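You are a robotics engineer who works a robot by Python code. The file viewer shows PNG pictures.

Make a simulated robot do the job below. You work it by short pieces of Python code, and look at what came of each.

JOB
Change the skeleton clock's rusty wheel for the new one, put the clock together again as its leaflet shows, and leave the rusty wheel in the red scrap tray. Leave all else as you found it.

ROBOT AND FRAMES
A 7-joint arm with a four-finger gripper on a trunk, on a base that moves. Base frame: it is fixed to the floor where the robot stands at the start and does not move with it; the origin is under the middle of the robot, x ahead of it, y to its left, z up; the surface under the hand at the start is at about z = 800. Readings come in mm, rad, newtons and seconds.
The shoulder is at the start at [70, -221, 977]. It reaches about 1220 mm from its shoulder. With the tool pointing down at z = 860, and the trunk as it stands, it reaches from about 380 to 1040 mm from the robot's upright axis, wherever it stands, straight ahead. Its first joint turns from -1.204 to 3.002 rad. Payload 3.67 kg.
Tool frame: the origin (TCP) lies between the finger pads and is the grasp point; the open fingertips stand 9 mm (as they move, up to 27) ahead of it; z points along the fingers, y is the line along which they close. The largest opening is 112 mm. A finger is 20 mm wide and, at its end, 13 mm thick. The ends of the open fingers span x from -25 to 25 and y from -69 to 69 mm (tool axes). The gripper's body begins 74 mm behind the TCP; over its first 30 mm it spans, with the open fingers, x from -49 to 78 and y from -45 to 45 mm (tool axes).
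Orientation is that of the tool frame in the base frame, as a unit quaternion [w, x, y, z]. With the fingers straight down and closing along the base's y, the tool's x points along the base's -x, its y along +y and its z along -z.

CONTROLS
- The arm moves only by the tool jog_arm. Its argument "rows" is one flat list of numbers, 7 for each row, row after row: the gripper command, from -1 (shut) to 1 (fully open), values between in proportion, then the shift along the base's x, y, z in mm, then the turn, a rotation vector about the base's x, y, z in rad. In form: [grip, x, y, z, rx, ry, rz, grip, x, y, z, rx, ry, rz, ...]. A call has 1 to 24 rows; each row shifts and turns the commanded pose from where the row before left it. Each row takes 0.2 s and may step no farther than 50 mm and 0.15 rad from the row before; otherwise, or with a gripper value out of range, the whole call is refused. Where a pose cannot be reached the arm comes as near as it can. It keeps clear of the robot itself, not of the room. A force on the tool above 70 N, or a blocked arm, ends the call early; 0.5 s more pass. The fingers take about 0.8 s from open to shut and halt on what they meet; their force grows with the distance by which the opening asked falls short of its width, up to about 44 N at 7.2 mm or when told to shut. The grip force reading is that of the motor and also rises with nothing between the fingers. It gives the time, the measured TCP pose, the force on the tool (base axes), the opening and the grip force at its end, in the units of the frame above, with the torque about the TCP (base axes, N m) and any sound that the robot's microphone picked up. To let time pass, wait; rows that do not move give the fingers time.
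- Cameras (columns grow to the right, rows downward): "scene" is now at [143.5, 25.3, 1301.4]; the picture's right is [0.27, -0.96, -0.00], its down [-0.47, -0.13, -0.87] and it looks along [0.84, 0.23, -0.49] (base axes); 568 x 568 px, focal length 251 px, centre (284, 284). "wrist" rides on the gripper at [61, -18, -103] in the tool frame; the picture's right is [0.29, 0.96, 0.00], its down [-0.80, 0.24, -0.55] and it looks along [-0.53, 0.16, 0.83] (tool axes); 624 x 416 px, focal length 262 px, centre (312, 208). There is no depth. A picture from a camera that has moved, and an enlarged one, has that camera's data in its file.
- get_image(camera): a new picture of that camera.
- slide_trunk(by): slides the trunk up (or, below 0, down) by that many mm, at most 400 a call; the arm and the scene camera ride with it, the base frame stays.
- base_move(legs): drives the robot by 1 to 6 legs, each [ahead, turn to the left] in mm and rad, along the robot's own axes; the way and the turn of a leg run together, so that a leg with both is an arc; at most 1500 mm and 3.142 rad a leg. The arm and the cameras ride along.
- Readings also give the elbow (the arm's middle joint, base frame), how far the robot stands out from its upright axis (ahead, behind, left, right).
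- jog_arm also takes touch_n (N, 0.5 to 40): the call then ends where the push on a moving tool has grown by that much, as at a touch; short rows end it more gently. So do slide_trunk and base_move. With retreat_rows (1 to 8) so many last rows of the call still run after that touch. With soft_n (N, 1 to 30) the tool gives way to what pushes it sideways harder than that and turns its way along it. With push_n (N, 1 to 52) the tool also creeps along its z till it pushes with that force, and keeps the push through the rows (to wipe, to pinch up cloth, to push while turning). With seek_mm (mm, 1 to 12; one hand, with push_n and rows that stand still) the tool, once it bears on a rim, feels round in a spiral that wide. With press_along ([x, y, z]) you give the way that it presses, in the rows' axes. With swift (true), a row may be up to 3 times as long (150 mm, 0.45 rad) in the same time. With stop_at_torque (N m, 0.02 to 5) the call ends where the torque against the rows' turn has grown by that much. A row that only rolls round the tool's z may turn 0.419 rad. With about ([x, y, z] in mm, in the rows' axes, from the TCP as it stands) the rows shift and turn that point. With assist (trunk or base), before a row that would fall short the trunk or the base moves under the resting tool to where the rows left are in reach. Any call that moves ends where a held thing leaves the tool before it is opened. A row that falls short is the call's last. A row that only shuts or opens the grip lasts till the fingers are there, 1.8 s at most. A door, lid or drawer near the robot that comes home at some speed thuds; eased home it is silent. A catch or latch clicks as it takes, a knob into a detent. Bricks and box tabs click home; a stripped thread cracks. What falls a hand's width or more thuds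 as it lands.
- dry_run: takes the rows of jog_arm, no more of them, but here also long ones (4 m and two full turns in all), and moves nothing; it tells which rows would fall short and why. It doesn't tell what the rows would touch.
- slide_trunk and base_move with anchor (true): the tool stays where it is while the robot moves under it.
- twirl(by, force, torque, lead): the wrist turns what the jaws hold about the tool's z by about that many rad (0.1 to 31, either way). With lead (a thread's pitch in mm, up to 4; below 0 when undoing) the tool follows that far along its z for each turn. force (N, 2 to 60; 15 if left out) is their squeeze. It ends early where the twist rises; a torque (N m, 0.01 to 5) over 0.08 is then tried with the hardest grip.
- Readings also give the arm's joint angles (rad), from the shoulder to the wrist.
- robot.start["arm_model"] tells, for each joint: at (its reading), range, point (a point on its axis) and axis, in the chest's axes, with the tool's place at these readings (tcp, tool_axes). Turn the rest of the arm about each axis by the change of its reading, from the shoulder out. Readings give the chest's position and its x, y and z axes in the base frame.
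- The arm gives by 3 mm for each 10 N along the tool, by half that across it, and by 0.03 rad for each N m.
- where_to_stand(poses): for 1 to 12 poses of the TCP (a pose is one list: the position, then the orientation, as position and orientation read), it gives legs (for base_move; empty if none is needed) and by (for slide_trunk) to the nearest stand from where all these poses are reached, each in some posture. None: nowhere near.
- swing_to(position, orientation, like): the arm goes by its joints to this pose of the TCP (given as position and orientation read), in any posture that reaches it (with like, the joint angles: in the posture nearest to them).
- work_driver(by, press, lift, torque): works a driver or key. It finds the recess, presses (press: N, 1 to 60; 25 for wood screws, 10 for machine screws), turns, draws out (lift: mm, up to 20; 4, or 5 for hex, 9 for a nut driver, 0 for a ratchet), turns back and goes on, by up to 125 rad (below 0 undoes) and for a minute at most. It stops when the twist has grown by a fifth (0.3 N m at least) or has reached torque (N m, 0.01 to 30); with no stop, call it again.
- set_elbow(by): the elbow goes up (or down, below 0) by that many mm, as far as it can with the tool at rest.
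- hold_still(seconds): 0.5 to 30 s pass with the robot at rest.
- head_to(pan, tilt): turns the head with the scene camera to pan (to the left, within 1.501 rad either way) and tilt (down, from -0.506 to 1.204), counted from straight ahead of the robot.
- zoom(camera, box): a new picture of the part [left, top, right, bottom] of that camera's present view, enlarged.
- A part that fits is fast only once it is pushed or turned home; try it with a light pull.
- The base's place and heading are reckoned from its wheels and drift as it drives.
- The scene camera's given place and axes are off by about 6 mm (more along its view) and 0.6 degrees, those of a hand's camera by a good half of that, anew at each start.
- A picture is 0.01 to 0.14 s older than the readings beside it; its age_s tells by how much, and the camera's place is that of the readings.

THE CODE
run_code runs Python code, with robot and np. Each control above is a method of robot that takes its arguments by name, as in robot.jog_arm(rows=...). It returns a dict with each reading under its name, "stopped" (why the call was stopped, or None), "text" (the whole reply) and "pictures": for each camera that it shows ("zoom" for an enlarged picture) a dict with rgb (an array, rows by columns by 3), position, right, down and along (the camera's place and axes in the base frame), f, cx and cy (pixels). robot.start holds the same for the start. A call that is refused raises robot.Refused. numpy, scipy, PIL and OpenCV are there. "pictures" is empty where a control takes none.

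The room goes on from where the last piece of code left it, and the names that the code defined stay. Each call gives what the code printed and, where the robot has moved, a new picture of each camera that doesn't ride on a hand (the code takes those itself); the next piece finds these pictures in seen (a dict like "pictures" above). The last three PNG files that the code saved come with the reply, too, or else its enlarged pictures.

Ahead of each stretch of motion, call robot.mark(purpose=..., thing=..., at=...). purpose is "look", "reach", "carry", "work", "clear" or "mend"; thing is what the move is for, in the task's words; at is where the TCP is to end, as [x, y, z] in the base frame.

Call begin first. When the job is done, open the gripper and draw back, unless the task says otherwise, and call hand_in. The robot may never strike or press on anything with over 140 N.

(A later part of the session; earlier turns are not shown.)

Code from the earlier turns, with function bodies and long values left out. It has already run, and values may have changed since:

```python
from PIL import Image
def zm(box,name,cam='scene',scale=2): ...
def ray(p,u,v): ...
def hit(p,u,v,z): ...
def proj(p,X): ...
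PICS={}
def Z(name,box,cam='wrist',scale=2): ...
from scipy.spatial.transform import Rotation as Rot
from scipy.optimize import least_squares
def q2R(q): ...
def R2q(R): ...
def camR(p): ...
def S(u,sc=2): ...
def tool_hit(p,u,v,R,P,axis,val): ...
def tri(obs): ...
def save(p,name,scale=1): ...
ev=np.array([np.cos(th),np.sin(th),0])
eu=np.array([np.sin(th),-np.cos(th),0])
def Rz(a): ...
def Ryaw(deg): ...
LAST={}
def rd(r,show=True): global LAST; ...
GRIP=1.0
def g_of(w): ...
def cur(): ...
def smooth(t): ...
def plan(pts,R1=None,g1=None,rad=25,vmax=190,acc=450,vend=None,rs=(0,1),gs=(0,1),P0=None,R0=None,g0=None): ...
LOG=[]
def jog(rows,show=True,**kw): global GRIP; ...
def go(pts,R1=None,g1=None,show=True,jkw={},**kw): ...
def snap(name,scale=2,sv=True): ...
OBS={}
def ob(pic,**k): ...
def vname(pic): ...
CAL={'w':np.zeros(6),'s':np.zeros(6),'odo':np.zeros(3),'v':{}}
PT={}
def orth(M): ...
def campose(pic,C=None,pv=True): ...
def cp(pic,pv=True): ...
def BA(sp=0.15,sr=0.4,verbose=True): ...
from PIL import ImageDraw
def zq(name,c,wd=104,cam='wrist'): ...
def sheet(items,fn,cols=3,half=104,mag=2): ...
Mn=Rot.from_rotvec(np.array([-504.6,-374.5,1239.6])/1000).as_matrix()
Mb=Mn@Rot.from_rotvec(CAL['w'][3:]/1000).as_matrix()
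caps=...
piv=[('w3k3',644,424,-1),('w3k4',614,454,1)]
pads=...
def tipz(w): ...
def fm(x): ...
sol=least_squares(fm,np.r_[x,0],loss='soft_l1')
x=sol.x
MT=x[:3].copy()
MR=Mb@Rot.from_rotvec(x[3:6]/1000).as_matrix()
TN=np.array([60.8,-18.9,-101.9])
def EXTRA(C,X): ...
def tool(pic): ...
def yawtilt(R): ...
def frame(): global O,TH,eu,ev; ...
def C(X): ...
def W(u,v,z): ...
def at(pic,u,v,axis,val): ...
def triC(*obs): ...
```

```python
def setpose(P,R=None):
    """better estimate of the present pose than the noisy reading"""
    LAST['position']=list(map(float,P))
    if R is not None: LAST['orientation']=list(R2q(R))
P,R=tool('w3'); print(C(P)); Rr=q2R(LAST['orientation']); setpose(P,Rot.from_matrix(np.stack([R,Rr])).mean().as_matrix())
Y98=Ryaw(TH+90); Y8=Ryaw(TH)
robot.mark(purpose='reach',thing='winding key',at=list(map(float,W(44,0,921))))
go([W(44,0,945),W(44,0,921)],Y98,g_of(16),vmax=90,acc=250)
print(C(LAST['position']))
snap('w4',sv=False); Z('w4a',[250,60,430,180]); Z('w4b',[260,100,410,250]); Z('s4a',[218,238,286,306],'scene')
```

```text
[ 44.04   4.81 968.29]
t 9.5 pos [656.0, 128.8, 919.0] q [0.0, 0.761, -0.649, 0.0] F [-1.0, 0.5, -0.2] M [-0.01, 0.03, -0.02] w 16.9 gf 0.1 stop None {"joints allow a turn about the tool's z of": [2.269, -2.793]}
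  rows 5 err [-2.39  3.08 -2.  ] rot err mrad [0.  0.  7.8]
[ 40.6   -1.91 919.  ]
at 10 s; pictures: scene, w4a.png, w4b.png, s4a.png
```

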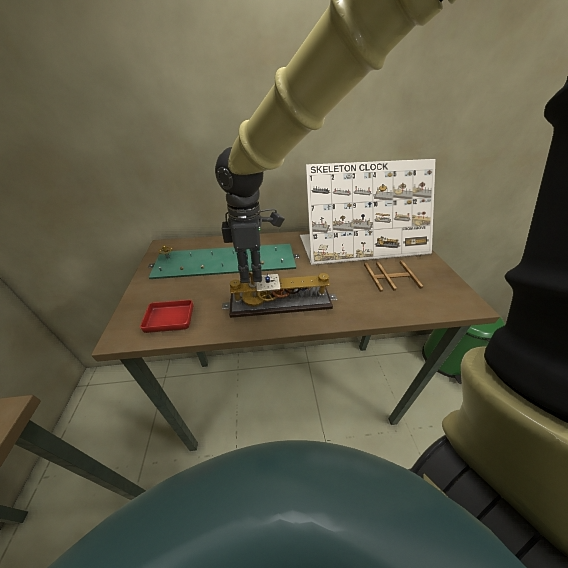

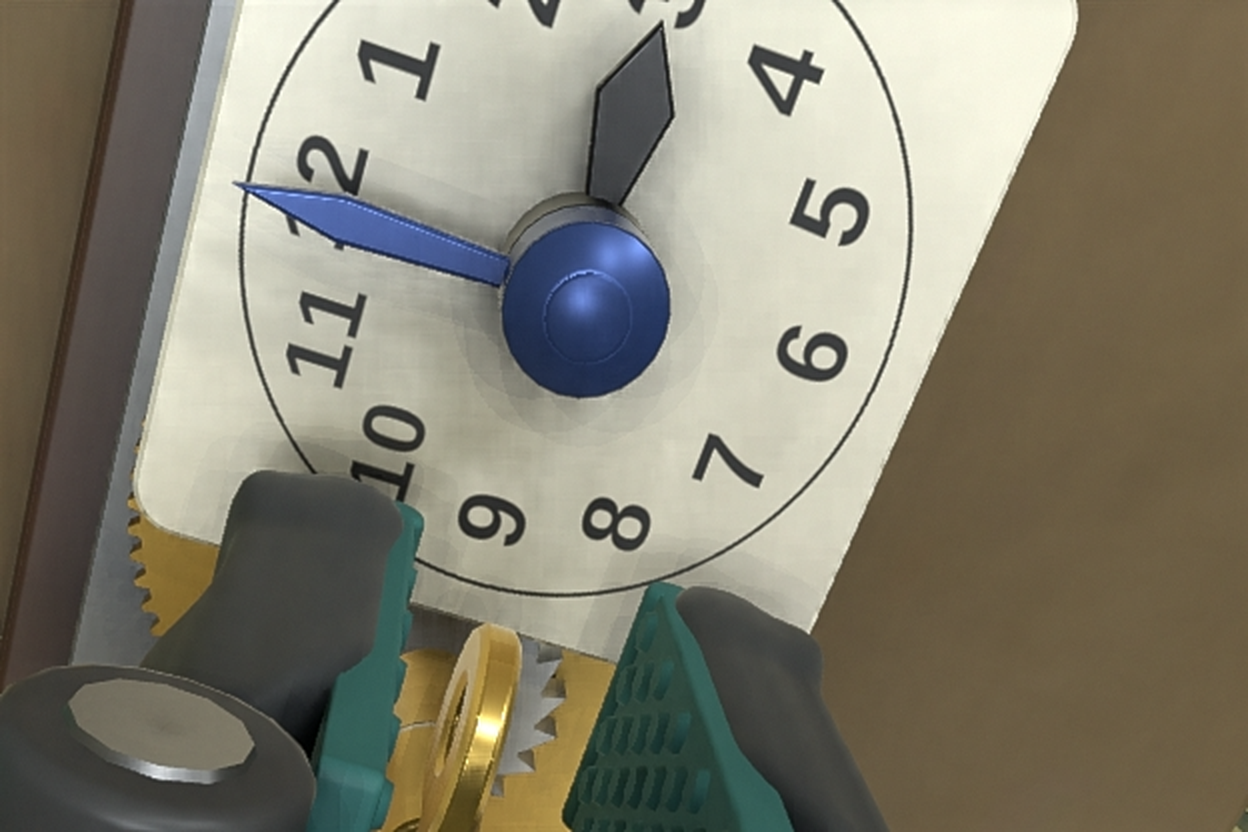

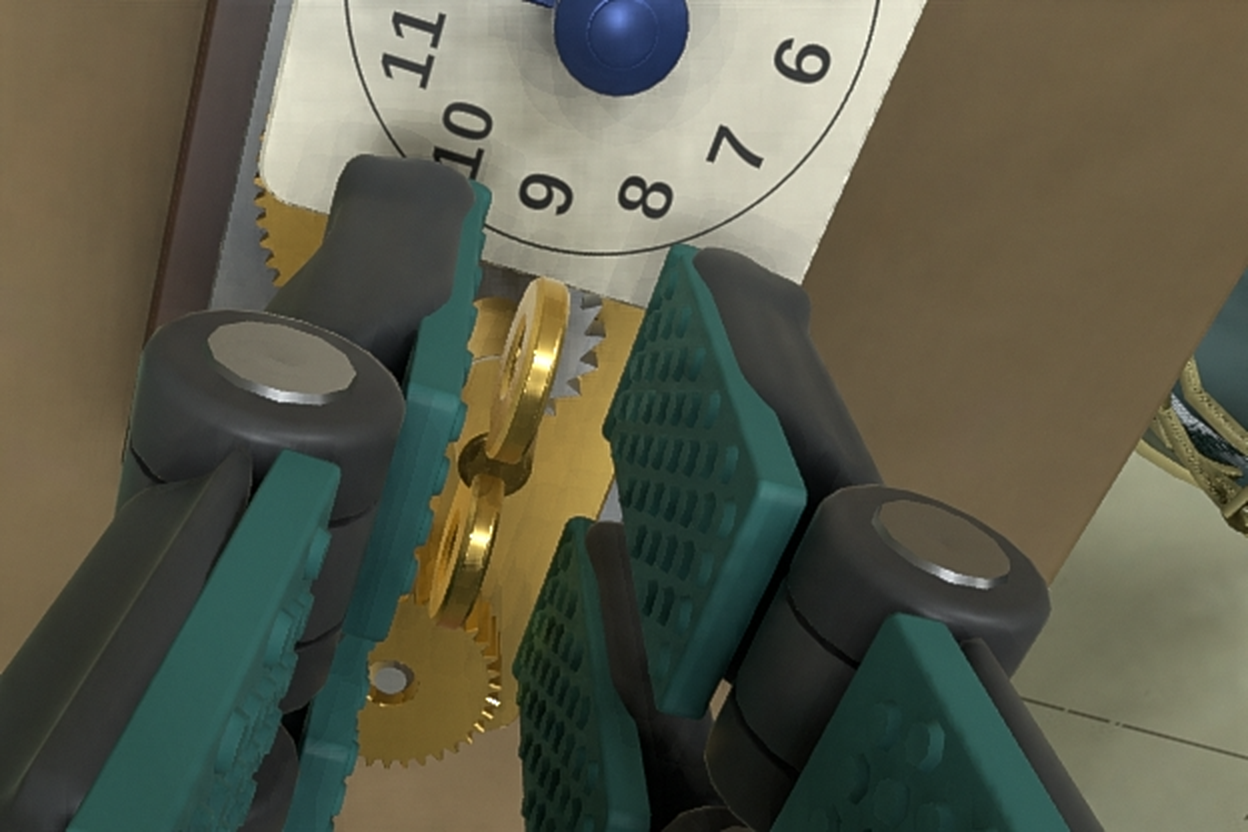

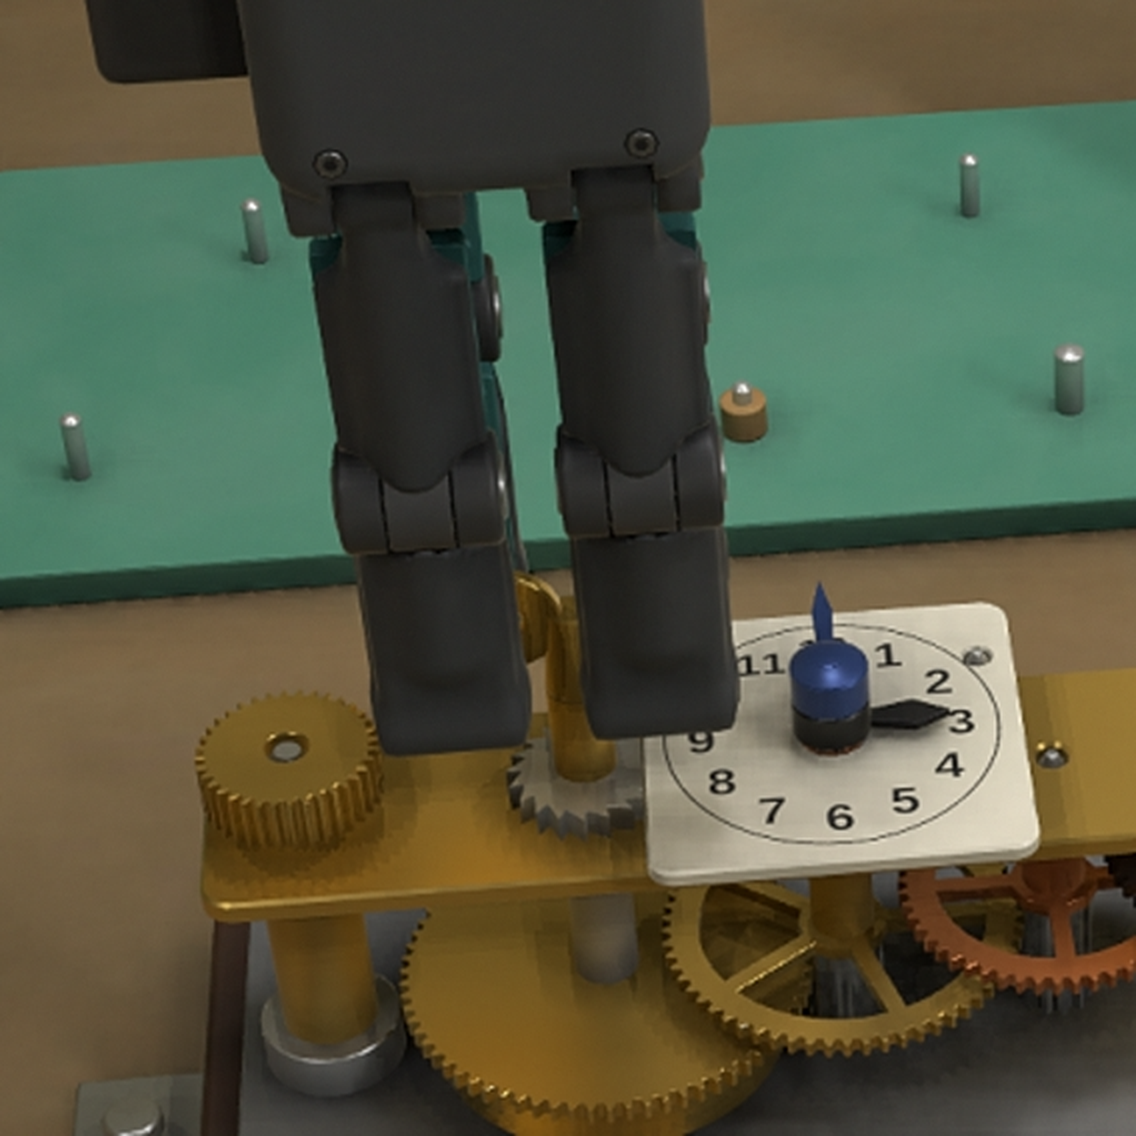

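```python
PT['keytop']=W(43.96,0.05,900.68)
def resect(view,verbose=True):
    pics=[p for p in OBS if vname(p)==view]
    def res(e):
        CAL['v'][view]=e; out=list(e/np.array([.6,.6,.6,2.5,2.5,2.5]))
        for pic in pics:
            q=cp(pic)
            for n,uv in OBS[pic].items():
                if n in PT:
                    dz=(PT[n]-q['position'])@q['along']; out+=list((proj(q,PT[n])-np.array(uv)/2)/np.hypot(0.6,0.1*q['f']/dz))
        return np.array(out)
    s_=least_squares(res,np.zeros(6),loss='soft_l1',f_scale=2); res(s_.x)
    if verbose: print(view,'corr',s_.x,'res',s_.fun[6:].round(1))
    P,R=tool(view); print('  tool',C(P),'yaw-TH',round(yawtilt(R)[0]-TH,2),yawtilt(R)[1]); return P,R
ob('w4a',bluetip=(233,183),blacktip=(662,22),bluetop=(588,317)); ob('w4b',nutL=(391,683),keytop=(495,466))
P,R=resect('w4')
for ch,kw,r in LOG: print(np.array(ch)[:,1:].sum(0)*np.array([1,1,1,1e3,1e3,1e3]),r['joint angles'],r['position'],r['chest position'])
print(PICS['w1']['read']['joint angles'])
am=robot.start['arm_model']
def FK(q,ch=None):
    ch=ch or LAST
    T=np.eye(4); pts=[]; axs=[]
    for i in range(7):
        a=np.array(am['axis'][i]); a/=np.linalg.norm(a); p=np.array(am['point'][i])
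        pts.append(T[:3,:3]@p+T[:3,3]); axs.append(T[:3,:3]@a)
        Q=Rot.from_rotvec(a*(q[i]-am['at'][i])).as_matrix(); E=np.eye(4); E[:3,:3]=Q; E[:3,3]=p-Q@p; T=T@E
    P=T[:3,:3]@np.array(am['tcp'])+T[:3,3]; R=T[:3,:3]@np.array(am['tool_axes']).T
    Cc=np.array(ch['chest axes']).T; c0=np.array(ch['chest position'])
    J=np.array([np.r_[Cc@np.cross(axs[i],P-pts[i]),Cc@axs[i]*1000] for i in range(7)]).T/1000
    return Cc@P+c0,Cc@R,J
for n in ('w1','w2','w3','w4'):
    rr=PICS[n]['read']; Pf,Rf,J=FK(rr['joint angles'],rr); print(n,'FK-true',Pf-tool(n)[0],'read-true',np.array(rr['position'])-tool(n)[0],yawtilt(Rf))
print(J)
```

```text
w4 corr [-0.94  0.72 -0.81  0.47  1.3   0.97] res [ 0.3  0.6 -0.3  0.3 -0.  -0.3  0.1 -0.6  0.1  0.1]
  tool [ 41.86  -1.37 919.7 ] yaw-TH 90.44 [2.46 5.28]
[-70.4   89.1  -57.     0.     0.   669.27] [2.923, 0.223, 0.178, 1.965, -0.3, -1.018, -0.382] [721.2, 63.5, 1021.2] [60.2, 11.9, 976.4]
[-60.2   64.5  -53.2    4.41  -1.11 634.22] [2.841, 0.272, 0.382, 2.068, -0.449, -0.932, -0.714] [663.3, 127.0, 969.8] [60.2, 11.9, 976.4]
[ -4.76  -0.68 -47.29  -2.21  -1.42   9.61] [2.789, 0.25, 0.368, 2.117, -0.478, -0.829, -0.702] [656.0, 128.8, 919.0] [60.4, 11.9, 976.4]
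[2.944, 0.168, -0.068, 1.81, -0.166, -1.126, -0.03]
w1 FK-true [-0.24  0.24 -0.51] read-true [0.21 0.22 0.31] (23.71, array([1.16, 0.29]))
w2 FK-true [-0.07 -0.36 -0.56] read-true [ 0.06 -0.32  0.46] (62.25, array([-1.98,  1.91]))
w3 FK-true [-0.16 -0.27 -1.18] read-true [0.15 0.6  1.51] (98.1, array([ 0.01, -0.01]))
w4 FK-true [-0.03 -0.11 -1.48] read-true [-0.72  1.17 -0.7 ] (99.1, array([0.39, 2.61]))
[[ 0.05  0.08 -0.26 -0.49 -0.14  0.11 -0.  ]
 [ 0.02 -0.1   0.43 -0.24  0.08  0.19 -0.  ]
 [ 0.52  0.08  0.16 -0.34  0.   -0.    0.  ]
 [ 0.4   0.86  0.41 -0.6   0.38  0.86 -0.  ]
 [-0.92  0.38 -0.09  0.72  0.63 -0.52  0.  ]
 [ 0.   -0.35  0.91  0.34 -0.68 -0.   -1.  ]]
at 10 s; pictures: none, as the robot has not moved
```

```python
setpose(P,R)
d=W(44,0,921)-P
r=jog([[g_of(12),*(d/2),0,0,-0.003],[g_of(11),*(d/2),0,0,-0.003]])
def est():
    Pf,Rf,J=FK(LAST['joint angles']); return Pf,Rf
Pf,Rf=est(); print('FK',C(Pf),yawtilt(Rf),'read',C(LAST['position']),LAST['joint angles'])
snap('w5',sv=False); Z('w5a',[260,70,410,250])
print('cam',C(tool('w5')[0]))
```

```text
t 10.3 pos [658.6, 124.7, 919.7] q [-0.001, 0.758, -0.652, -0.002] F [-0.6, 0.1, -0.3] M [0.04, 0.0, -0.01] w 10.9 gf 0.0 stop None {"joints allow a turn about the tool's z of": [2.269, -2.793]}
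FK [ 44.77   0.46 919.5 ] (98.63, array([1.43, 1.84])) read [ 45.04   0.05 919.7 ] [2.791, 0.253, 0.363, 2.115, -0.478, -0.831, -0.7]
cam [ 46.02   0.92 920.77]
at 10 s; pictures: scene, w5a.png
```

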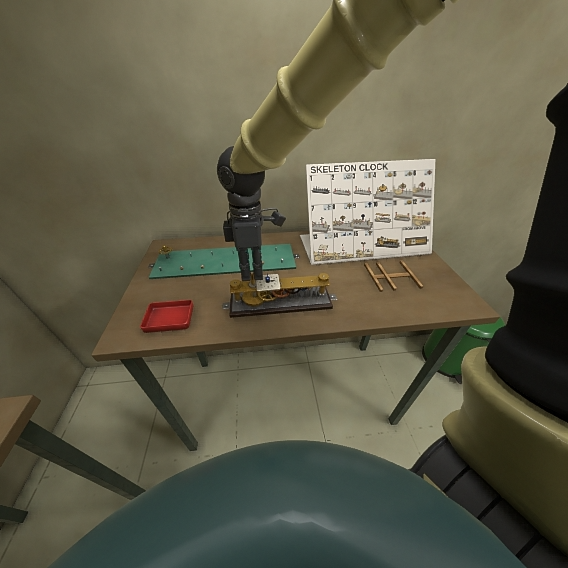

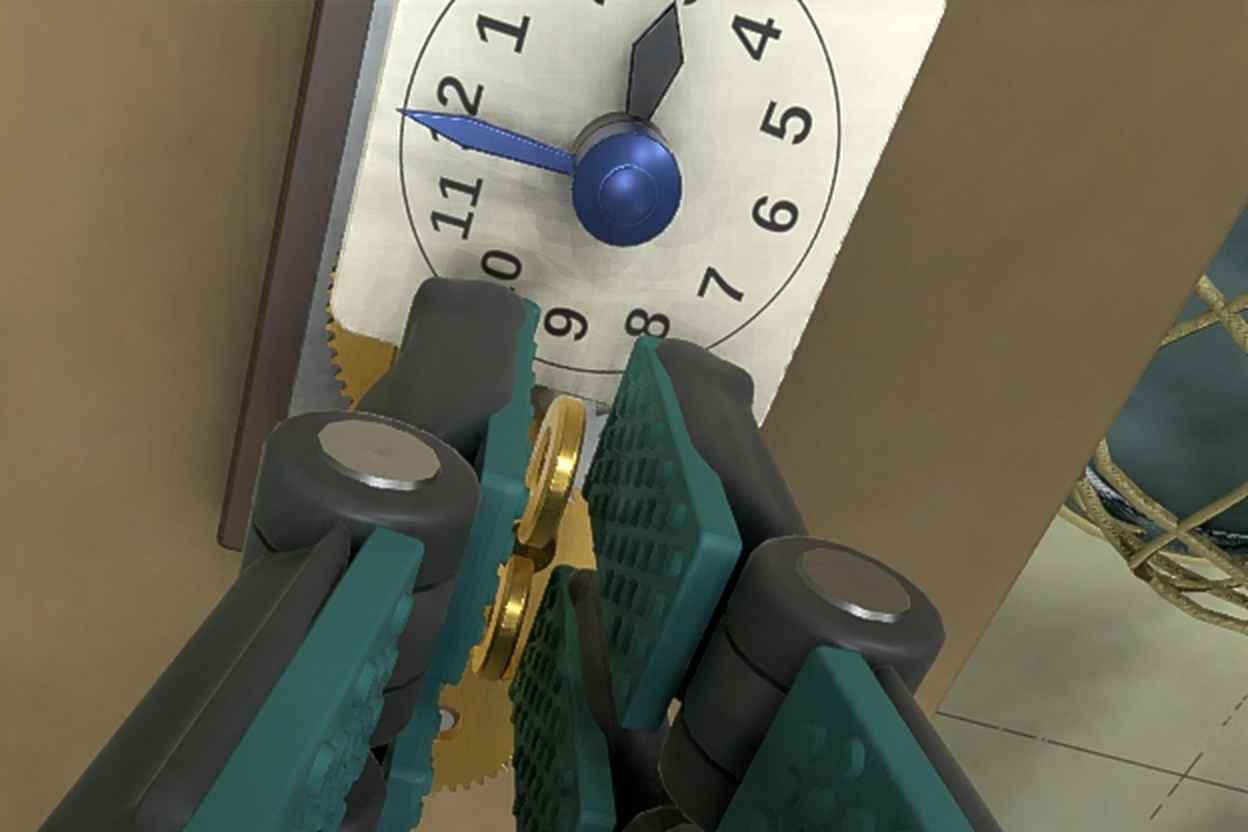

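```python
ob('w5a',bluetip=(397,109),blacktip=(677,2),bluetop=(627,195),nutL=(444,719))
P,R=resect('w5')
def circ(u,v,z,r,n=48): return [W(u+r*np.cos(a),v+r*np.sin(a),z) for a in np.linspace(0,2*np.pi,n+1)]
def overlay(pic,curves,fn=None,pts=[],scale=2,col=(255,0,255)):
    q=cp(pic); im=Image.fromarray(np.asarray(q['rgb']).astype(np.uint8)); im=im.resize((im.width*scale,im.height*scale),Image.LANCZOS); d=ImageDraw.Draw(im)
    for cv in curves:
        uv=proj(q,np.array(cv))*scale; d.line([tuple(a) for a in uv],fill=col,width=1)
    for X in pts:
        a,b=proj(q,X)*scale
        for sg in (-1,1): d.line([a+sg*4,b,a+sg*12,b],fill=(255,0,0)); d.line([a,b+sg*4,a,b+sg*12],fill=(255,0,0))
    im.save(fn or pic+'.png')
def padlines(P,R,w_):
    tz=tipz(w_); out=[]
    for s_ in (-1,1):
        for a,b in ((5,25),(-25,-5)):
            out.append([P+R@np.array(X) for X in [(a,s_*w_/2,tz),(b,s_*w_/2,tz),(b,s_*(w_/2+1.7),tz-44),(a,s_*(w_/2+1.7),tz-44),(a,s_*w_/2,tz)]])
    return out
overlay('w5a',[circ(81.6,0,873.2,26),circ(81.6,0,886.5,6)]+padlines(P,R,10.9)+[[W(54.5+8.7*np.cos(a),-1.5,899.3+8.7*np.sin(a)) for a in np.linspace(0,6.3,40)]])
```

```text
w5 corr [-0.37  0.74  0.28  3.04  0.51 -1.79] res [ 0.5  0.6 -0.8 -0.   1.3 -0.4 -1.3  0.2]
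  tool [ 44.88   0.78 921.25] yaw-TH 89.94 [5.15 5.21]
at 10 s; pictures: w5a.png
```

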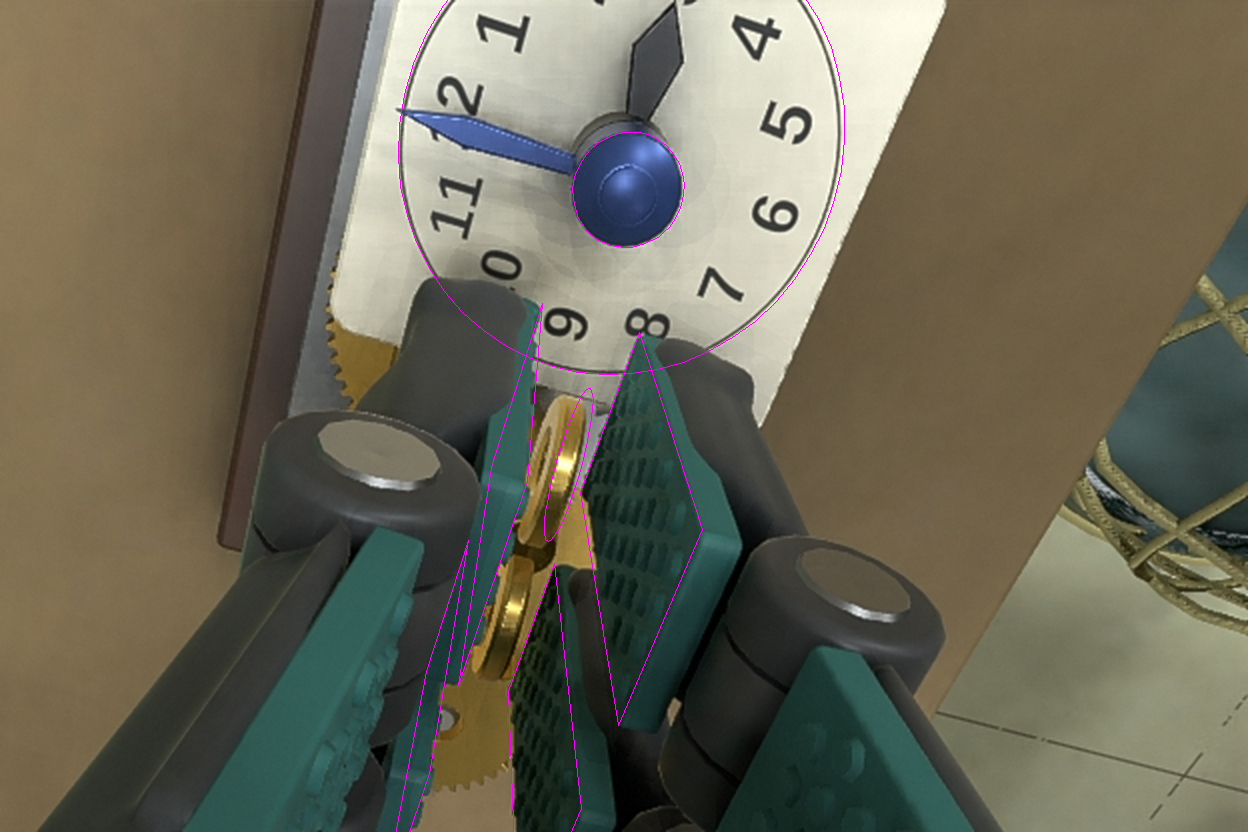

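```python
d=W(44.3,0.3,921.2)-P
r=jog([[g_of(7),*d,0,0,0],[-1,0,0,0,0,0,0],[-1,0,0,0,0,0,0]])
Pf,Rf=est(); print('FK',C(Pf),yawtilt(Rf),'read',C(LAST['position']),LAST['joint angles'])
snap('w6',sv=False); Z('w6a',[260,70,410,250]); Z('s6a',[226,250,274,298],'scene')
```

```text
t 11.4 pos [658.6, 126.6, 921.7] q [-0.001, 0.758, -0.652, -0.001] F [2.2, 0.1, -0.7] M [0.03, -0.06, 0.0] w 3.1 gf 40.5 stop None {'mean force': [1.69, 0.01, 0.38], "joints allow a turn about the tool's z of": [2.269, -2.793]}
FK [ 43.21  -0.07 920.61] (98.58, array([1.85, 0.43])) read [ 43.16   0.33 921.7 ] [2.793, 0.251, 0.365, 2.115, -0.476, -0.831, -0.698]
at 11 s; pictures: scene, w6a.png, s6a.png
```

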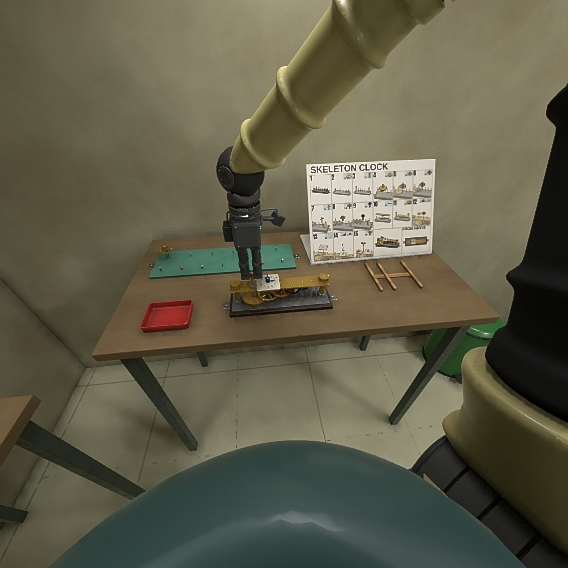

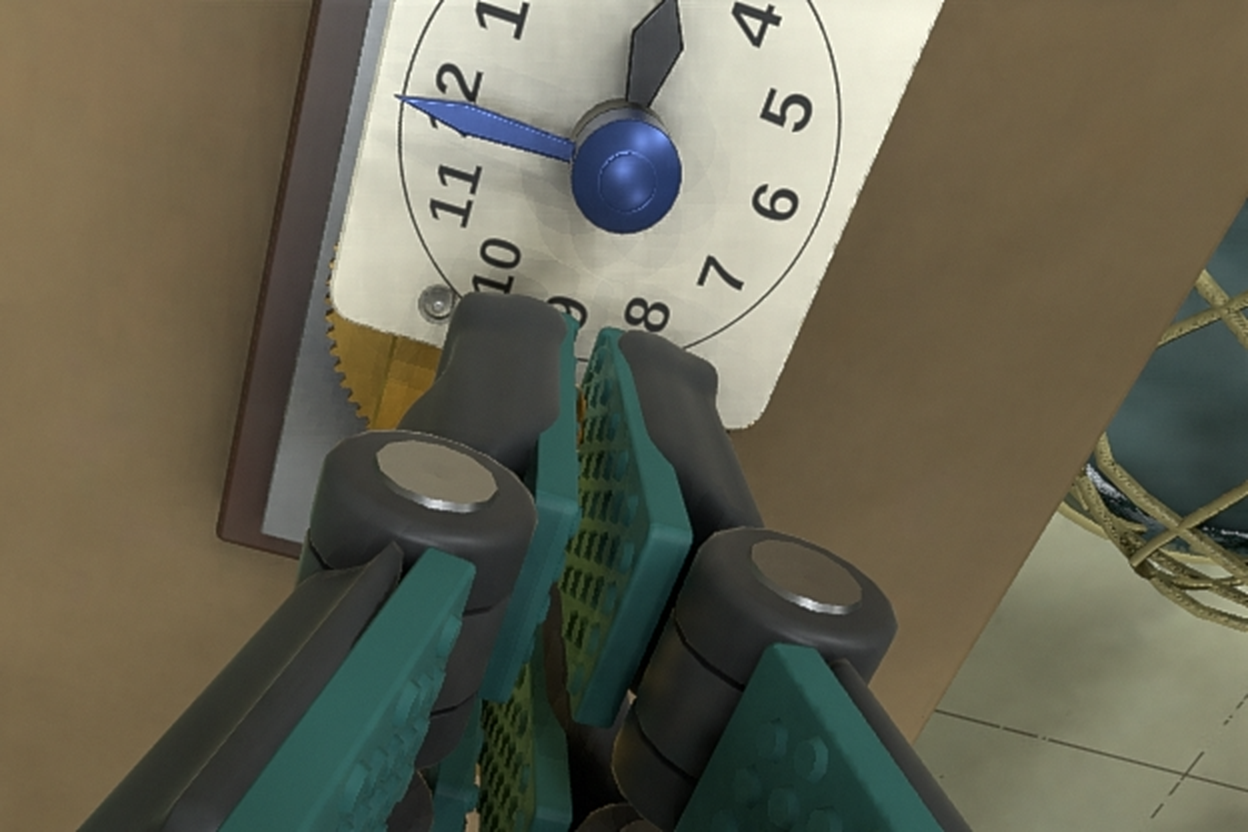

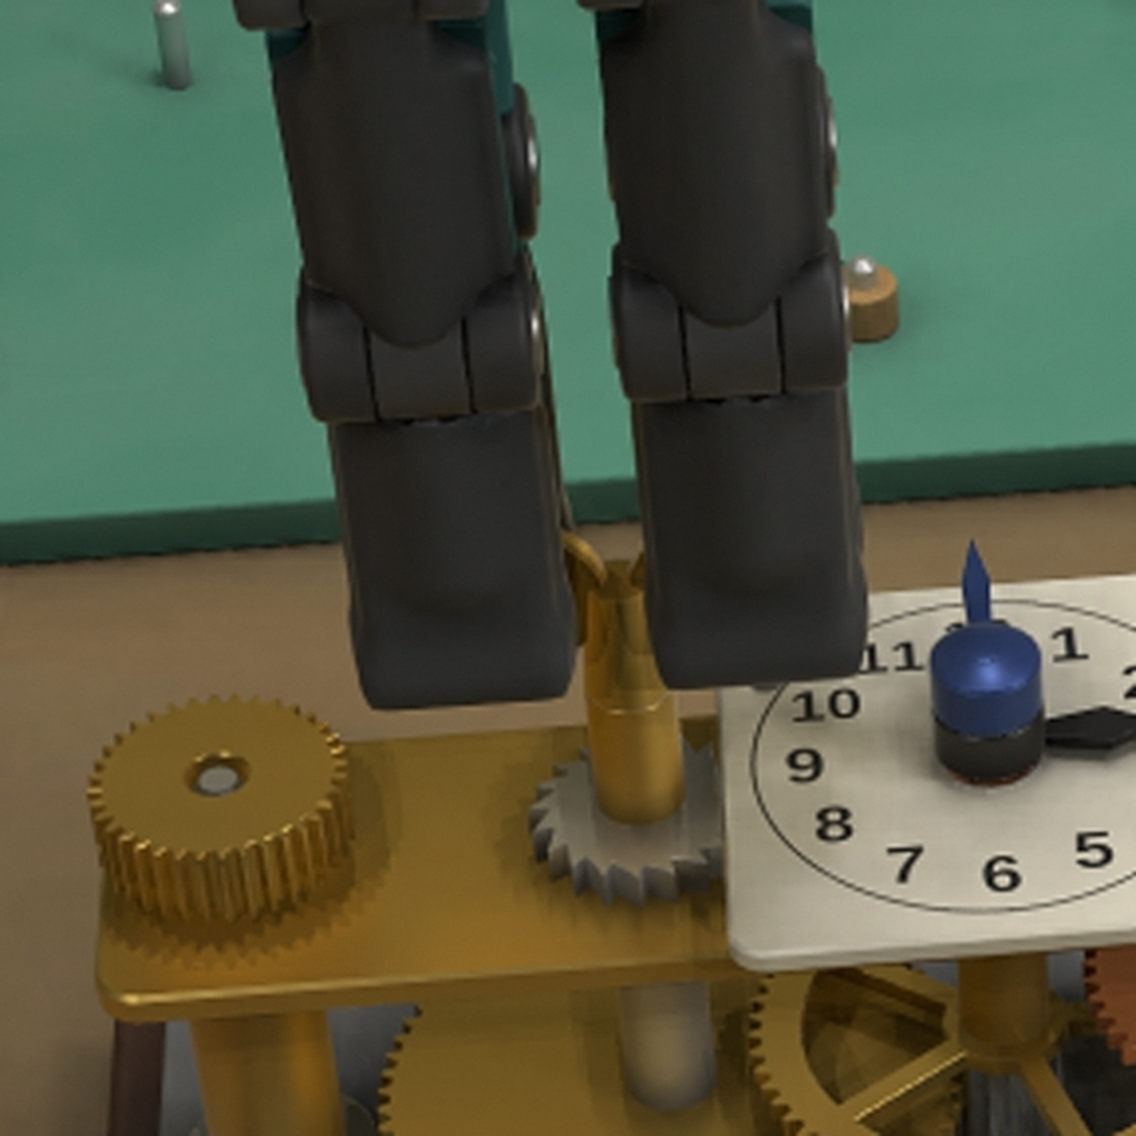

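```python
ob('w6a',bluetip=(394,96),bluetop=(626,182),dialL=(436,303))
P,R=resect('w6')
HELD={}
def hold(name,P,R,X):
    HELD[name]=dict(t=R.T@(np.array(X)-P),P=P.copy(),R=R.copy()); print('held',name,HELD[name]['t'])
hold('key',P,R,W(44,0,870))
CMD=W(44.0,0.1,921.7); CMDR=Y98.copy(); FKOFF=np.array([0.1,0.1,1.4]); HIST=[]
def fkpose():
    Pf,Rf,J=FK(LAST['joint angles']); return Pf+FKOFF,Rf
def jog(rows,show=True,K=0.2,**kw):
    global GRIP,CMD,CMDR
    for i in range(0,len(rows),24):
        ch=rows[i:i+24]; r=robot.jog_arm(rows=[float(x) for row in ch for x in row],**kw); GRIP=ch[-1][0]; rd(r,False); LOG.append((ch,kw,{k:v for k,v in r.items() if k!='pictures'}))
        for row in ch: CMD=CMD+np.array(row[1:4]); CMDR=Rot.from_rotvec(row[4:7]).as_matrix()@CMDR
        if r['stopped']: break
    Pf,Rf=fkpose(); e=Pf-CMD; er=Rot.from_matrix(Rf@CMDR.T).as_rotvec()*1000
    F=np.array(r.get('mean force',r['wrist_force'])); Fc=np.array([F@eu,F@ev,F[2]])
    HIST.append((CMD.copy(),Pf.copy(),r['joint angles'],F,r['stopped']))
    extra={k:v for k,v in r.items() if k not in ('stopped','text','time_s','position','orientation','wrist_force','moment','grip_width','grip_force','joint angles','elbow','trunk travel left (down, up)','robot x, y, heading','stands out','chest position','chest axes','head pan, tilt','pictures','mean force',"joints allow a turn about the tool's z of")}
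    if show: print('t',r['time_s'],'n',len(rows),'fk',C(Pf),'rd',C(r['position']),'e',np.array([e@eu,e@ev,e[2]]),'er',er.round(0),'F',Fc.round(1),'M',r['moment'],'w',r['grip_width'],'gf',r['grip_force'],r['stopped'] or '',extra or '')
    if r['stopped']: CMD=Pf.copy(); CMDR=Rf.copy(); print('CMD reset')
    elif np.linalg.norm(F)<2: CMD=CMD+K*e; CMDR=Rot.from_rotvec(K*er/1000).as_matrix()@CMDR
    return r
def cur(): return CMD.copy(),CMDR.copy()
def go(pts,R1=None,g1=None,show=True,jkw={},K=0.2,**kw): return jog(plan(pts,R1,g1,**kw),show,K,**jkw)
def step(d,g=None): return [GRIP if g is None else g,*(d[0]*eu+d[1]*ev+np.array([0,0,d[2]])),0,0,0]
robot.mark(purpose='carry',thing='winding key',at=list(map(float,W(-53,170,858))))
r=jog([step((0,0,z)) for z in (1.5,3,4)])
```

```text
w6 corr [-0.16  1.69  0.45  3.68  0.73  1.01] res [-0.8  0.1 -0.  -0.4  0.7  0.9]
  tool [ 43.63  -0.17 920.76] yaw-TH 89.97 [5.71 2.23]
held key [ 0.67 -0.23 50.76]
t 12.5 n 3 fk [ 43.79  -0.58 929.37] rd [ 43.68  -0.25 928.2 ] e [-0.21 -0.68 -0.83] er [ 6. -2.  1.] F [-2.8  1.8 -1.5] M [0.13, -0.11, 0.02] w 3.1 gf 40.6  {'heard': 'pop'}
at 12 s; pictures: scene
```

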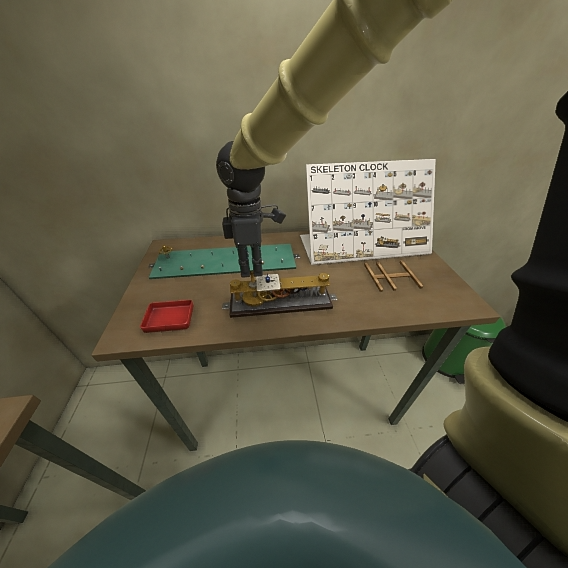

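```python
def tcp_for(name,X,R): return np.array(X)-R@HELD[name]['t']
F4=PT['F4'].copy()
T=tcp_for('key',[F4[0],F4[1],829],Y98)
c0=CMD.copy()
go([c0+[0,0,38],[T[0],T[1],c0[2]+10],T],Y98,rad=[14,30],vend=250)
snap('w7'); Z('s7a',[190,232,254,296],'scene')
```

```text
t 15.8 n 14 fk [-53.89 169.25 878.93] rd [-53.61 171.   878.7 ] e [-0.2  -0.18 -0.83] er [1. 2. 1.] F [0.  0.  0.6] M [0.01, -0.03, -0.03] w 3.1 gf 40.0
at 16 s; pictures: scene, w7.png, s7a.png
```

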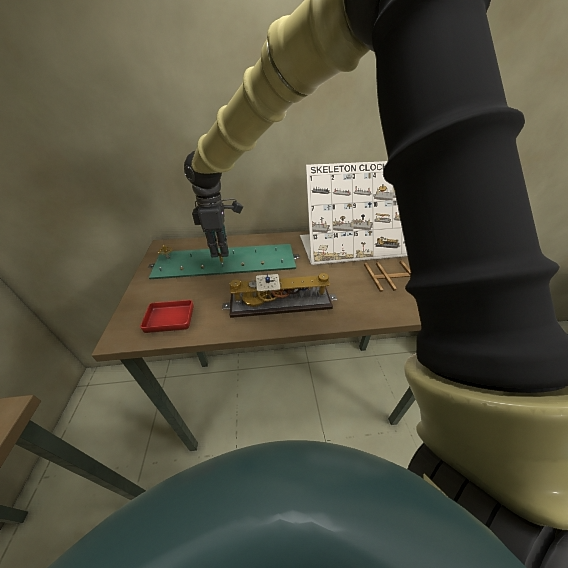

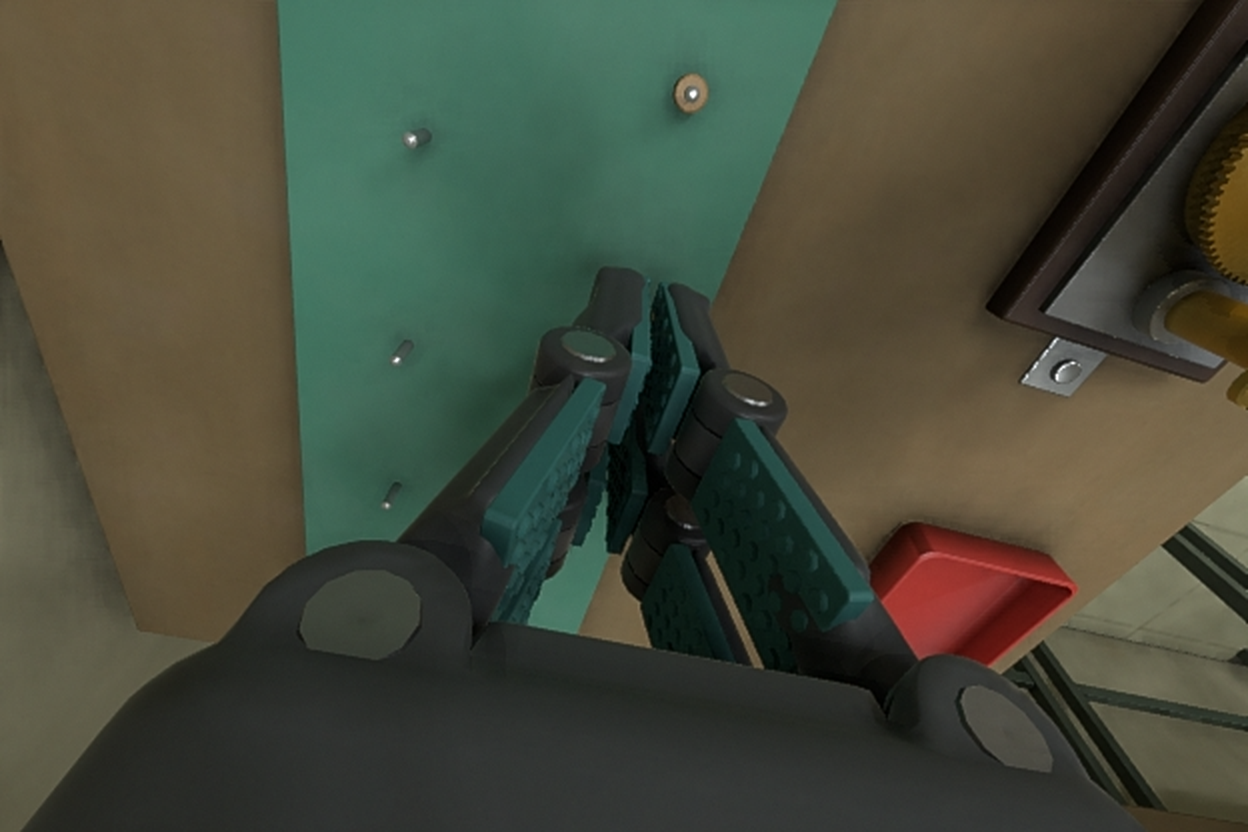

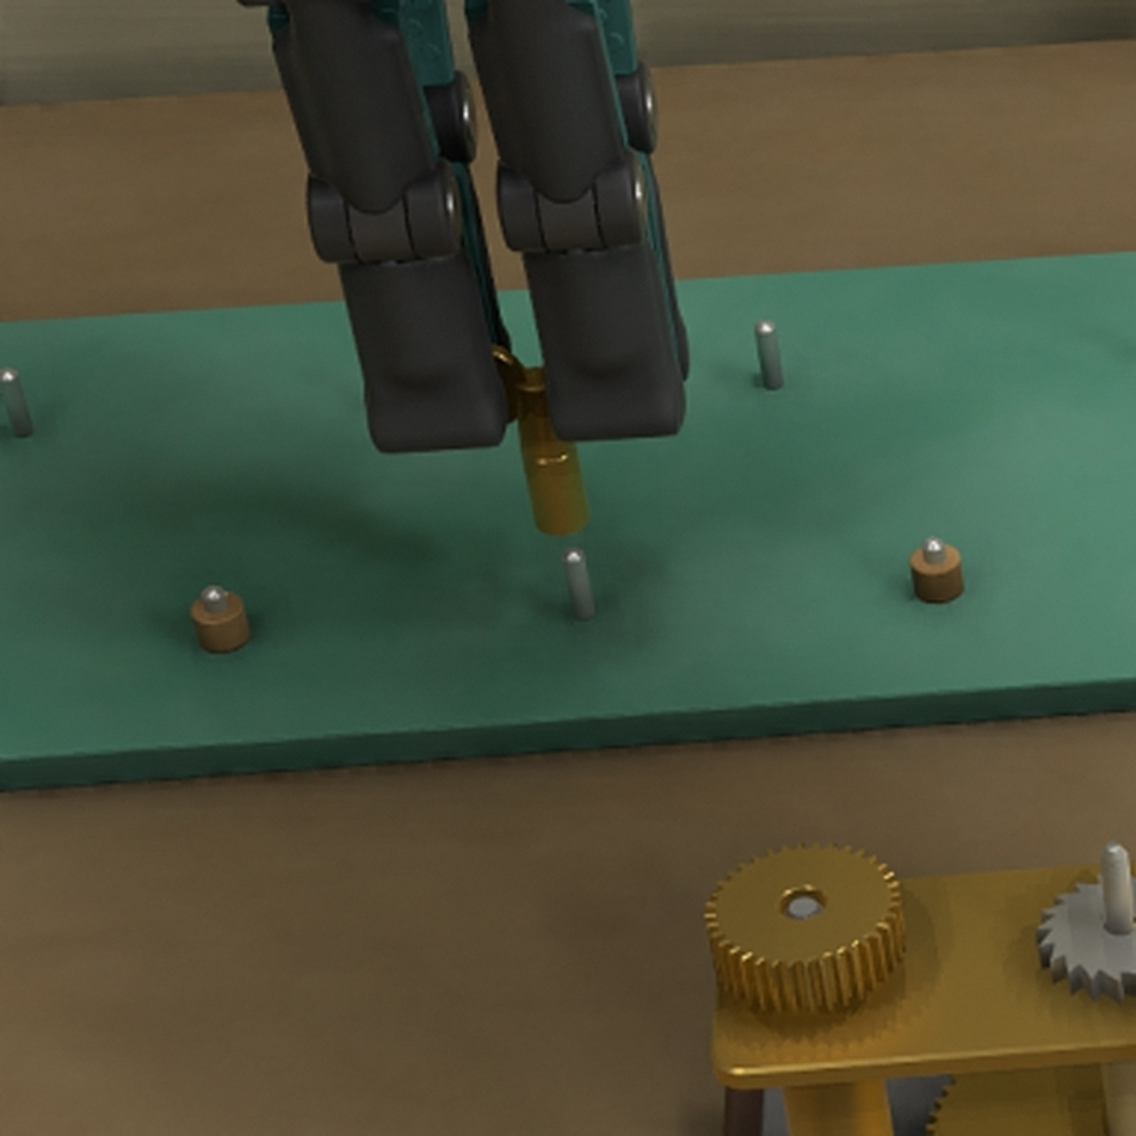

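```python
import cv2
from scipy import ndimage as ndi
from scipy.optimize import minimize
ZM=805.5
DIM={'thin':dict(r=2.0,ch=1.0),'thick':dict(r=3.0,ch=1.0),'col':dict(r=4.5,h=7.0,rp=2.0,ch=1.0)}
KIND={'F1':'thick','F7':'thick','F4':'thin',**{'B%d'%i:'thin' for i in range(2,7)},**{'F%d'%i:'col' for i in (2,3,5,6)}}
ANG=np.linspace(0,2*np.pi,40,endpoint=False)
def ring(X,z,r): return np.c_[X[0]+r*np.cos(ANG),X[1]+r*np.sin(ANG),np.full(len(ANG),z)]
def pegsil(q,X,kind,D=None):
    D=D or DIM[kind]; zm_=X[2]-(10.95 if kind=='col' else 14.0)
    if kind=='col': parts=[np.r_[ring(X,zm_,D['r']),ring(X,zm_+D['h'],D['r'])],np.r_[ring(X,zm_+D['h'],D['rp']),ring(X,X[2]-D['ch'],D['rp']),ring(X,X[2],D['rp']-D['ch'])]]
    else: parts=[np.r_[ring(X,zm_,D['r']),ring(X,X[2]-D['ch'],D['r']),ring(X,X[2],D['r']-D['ch'])]]
    return [cv2.convexHull(proj(q,p_).astype(np.float32))[:,0] for p_ in parts]
def raster(polys,x0,y0,w_,h_,ss=4):
    m=np.zeros((h_*ss,w_*ss),np.uint8)
    for p_ in polys: cv2.fillConvexPoly(m,np.round(((p_-[x0,y0])*ss-0.5)*16).astype(np.int32),255,cv2.LINE_8,4)
    return cv2.resize(m,(w_,h_),interpolation=cv2.INTER_AREA)/255.
def findpeg(pic,n,search=3.0,D=None,X=None):
    q=cp(pic); X=PT[n] if X is None else X; polys=pegsil(q,X,KIND[n],D); al=np.concatenate(polys); k=q['f']/((X-q['position'])@q['along'])
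    m=int(search*k)+6; x0,y0=np.floor(al.min(0)).astype(int)-m; x1,y1=np.ceil(al.max(0)).astype(int)+m; H_,W_=q['rgb'].shape[:2]
    if x0<0 or y0<0 or x1>W_ or y1>H_: return None
    I=cv2.GaussianBlur(q['rgb'][y0:y1,x0:x1].astype(np.float32),(0,0),0.6); c=(I[...,1]-I[...,0])/(I[...,1]+I[...,0]+1)
    cm=np.median(np.r_[c[:3].ravel(),c[-3:].ravel(),c[:,:3].ravel(),c[:,-3:].ravel()])
    if cm<0.12: return None
    a=np.clip((cm-c)/(cm*0.45),0,1) if KIND[n]!='col' else np.clip((cm-c)/(cm+0.08),0,1)
    if KIND[n]=='col': a=np.clip(a*1.0,0,1); a=np.maximum(a,ndi.binary_fill_holes(a>0.5)&ndi.binary_erosion(a>0.4,iterations=2))
    T=raster(polys,x0,y0,x1-x0,y1-y0).astype(np.float32); b=m-5
    sc=cv2.matchTemplate(a.astype(np.float32),T[b:-b,b:-b],cv2.TM_SQDIFF); j,i=np.unravel_index(sc.argmin(),sc.shape)
    if not(0<i<sc.shape[1]-1 and 0<j<sc.shape[0]-1): return None
    dx=i-b+0.5*(sc[j,i-1]-sc[j,i+1])/(sc[j,i-1]-2*sc[j,i]+sc[j,i+1]); dy=j-b+0.5*(sc[j-1,i]-sc[j+1,i])/(sc[j-1,i]-2*sc[j,i]+sc[j+1,i])
    return proj(q,X)+[dx,dy],sc.min()/T.sum(),np.array([dx,dy])/k
for n in ('F5','B4','B3','B2'):
    zq('w7'+n,proj(cp('w7'),PT[n]-[0,0,5]))
for kind,lst,keys in (('col',[('w3c','F6'),('w3c','F5'),('w7F5','F5'),('w3d','F3')],['r','h','rp']),('thin',[('w3c','B5'),('w3c','B4'),('w7B4','B4'),('w7B3','B3')],['r','ch']),('thick',[('w2c','F7'),('w1c','F7'),('w2b','F1')],['r','ch'])):
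    def f(x):
        o=[findpeg(p_,n,1.5,{**DIM[kind],**dict(zip(keys,x))}) for p_,n in lst]; return sum(1 if a is None else a[1] for a in o)
    s_=minimize(f,[DIM[kind][k] for k in keys],method='Nelder-Mead',options=dict(xatol=0.02,fatol=1e-4)); DIM[kind].update(dict(zip(keys,map(float,s_.x)))); print(kind,DIM[kind],[findpeg(p_,n,1.5) for p_,n in lst])
```

```text
col {'r': 4.45667267545194, 'h': 6.943219246669248, 'rp': 1.9569771799187194, 'ch': 1.0} [(array([391.41,  67.2 ]), np.float32(0.01821925), array([-0.49,  0.23])), (array([416.03, 346.58]), np.float32(0.021702874), array([-0.57,  0.35])), (array([305.19, 196.63]), np.float32(0.021128753), array([-1.14, -1.23])), (array([366.6 , 176.34]), np.float32(0.031191172), array([-0.6 ,  0.88]))]
thin {'r': 1.8663077354431161, 'ch': 0.7909701585769654} [(array([60.29, 64.38]), np.float32(0.074954264), array([-0.4 ,  0.07])), (array([143.07, 392.33]), np.float32(0.058973223), array([-0.51,  0.42])), None, None]
thick {'r': 3.037353515625001, 'ch': 1.0276611328125} [(array([346.54, 195.6 ]), np.float32(0.41971296), array([-0.96,  0.37])), (array([216.15, 142.81]), np.float32(0.056850642), array([0.06, 1.17])), None]
at 16 s; pictures: 113_zoom.png, 114_zoom.png, 115_zoom.png
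```

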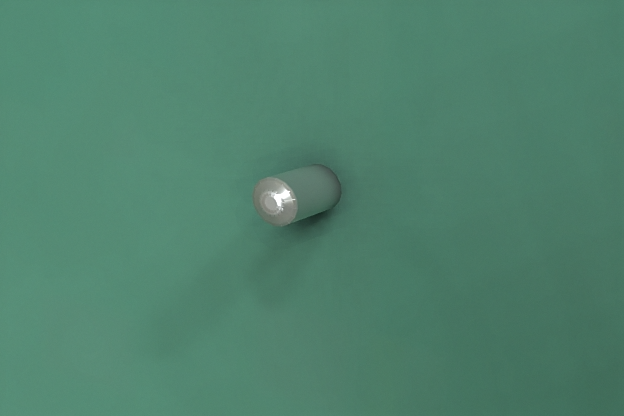

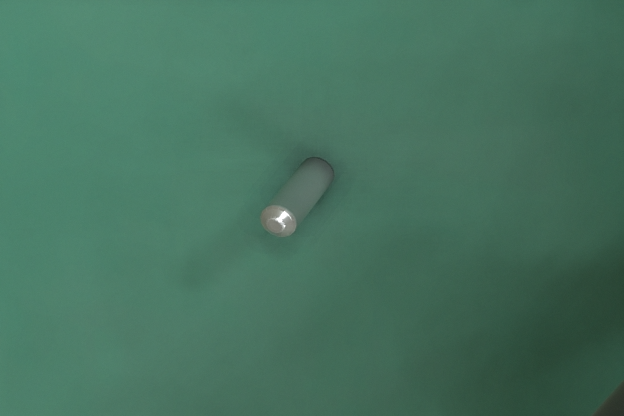

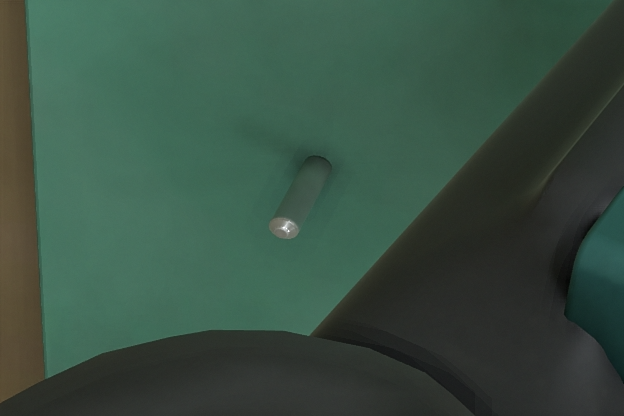

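```python
DIM={'thin':dict(r=1.95,ch=1.2,H=14.5),'thick':dict(r=3.0,ch=1.2,H=14.5),'col':dict(r=4.46,h=6.95,rp=2.0,ch=1.2,H=11.5)}
def pegsil(q,X,kind,D=None):
    D=D or DIM[kind]; zm_=X[2]-D['H']
    if kind=='col': parts=[np.r_[ring(X,zm_,D['r']),ring(X,zm_+D['h'],D['r'])],np.r_[ring(X,zm_+D['h'],D['rp']),ring(X,X[2]-D['ch'],D['rp']),ring(X,X[2],D['rp']-D['ch'])]]
    else: parts=[np.r_[ring(X,zm_,D['r']),ring(X,X[2]-D['ch'],D['r']),ring(X,X[2],D['r']-D['ch'])]]
    return [cv2.convexHull(proj(q,p_).astype(np.float32))[:,0] for p_ in parts]
for kind,lst,keys in (('col',[('w3d','F2'),('w3d','F3'),('s1a','F5'),('s1a','F6'),('w3c','F6')],['H','h']),('thin',[('w3c','B5'),('w3c','B4'),('w7B4','B4'),('w7B3','B3'),('w7B2','B2'),('s3a','F4'),('s3a','B6')],['r','H']),('thick',[('s3a','F7'),('w1c','F7'),('s1d','F1')],['r','H'])):
    def f(x):
        o=[findpeg(p_,n,3,{**DIM[kind],**dict(zip(keys,x))}) for p_,n in lst]; return sum(1 if a is None else a[1] for a in o)
    s_=minimize(f,[DIM[kind][k] for k in keys],method='Nelder-Mead',options=dict(xatol=0.02,fatol=1e-4)); DIM[kind].update(dict(zip(keys,map(float,s_.x)))); print(kind,DIM[kind],[None if a is None else round(float(a[1]),2) for a in [findpeg(p_,n,3) for p_,n in lst]])
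```

```text
col {'r': 4.46, 'h': 6.577122573852539, 'rp': 2.0, 'ch': 1.2, 'H': 10.30783309936523} [0.03, 0.03, 0.03, None, 0.02]
thin {'r': 1.9411160087585446, 'ch': 1.2, 'H': 14.603203201293947} [0.08, 0.05, 0.06, 0.05, 0.07, 0.07, 0.11]
thick {'r': 2.9157589092850706, 'ch': 1.2, 'H': 14.204168351739643} [0.1, 0.06, 0.07]
at 16 s; pictures: none, as the robot has not moved
```

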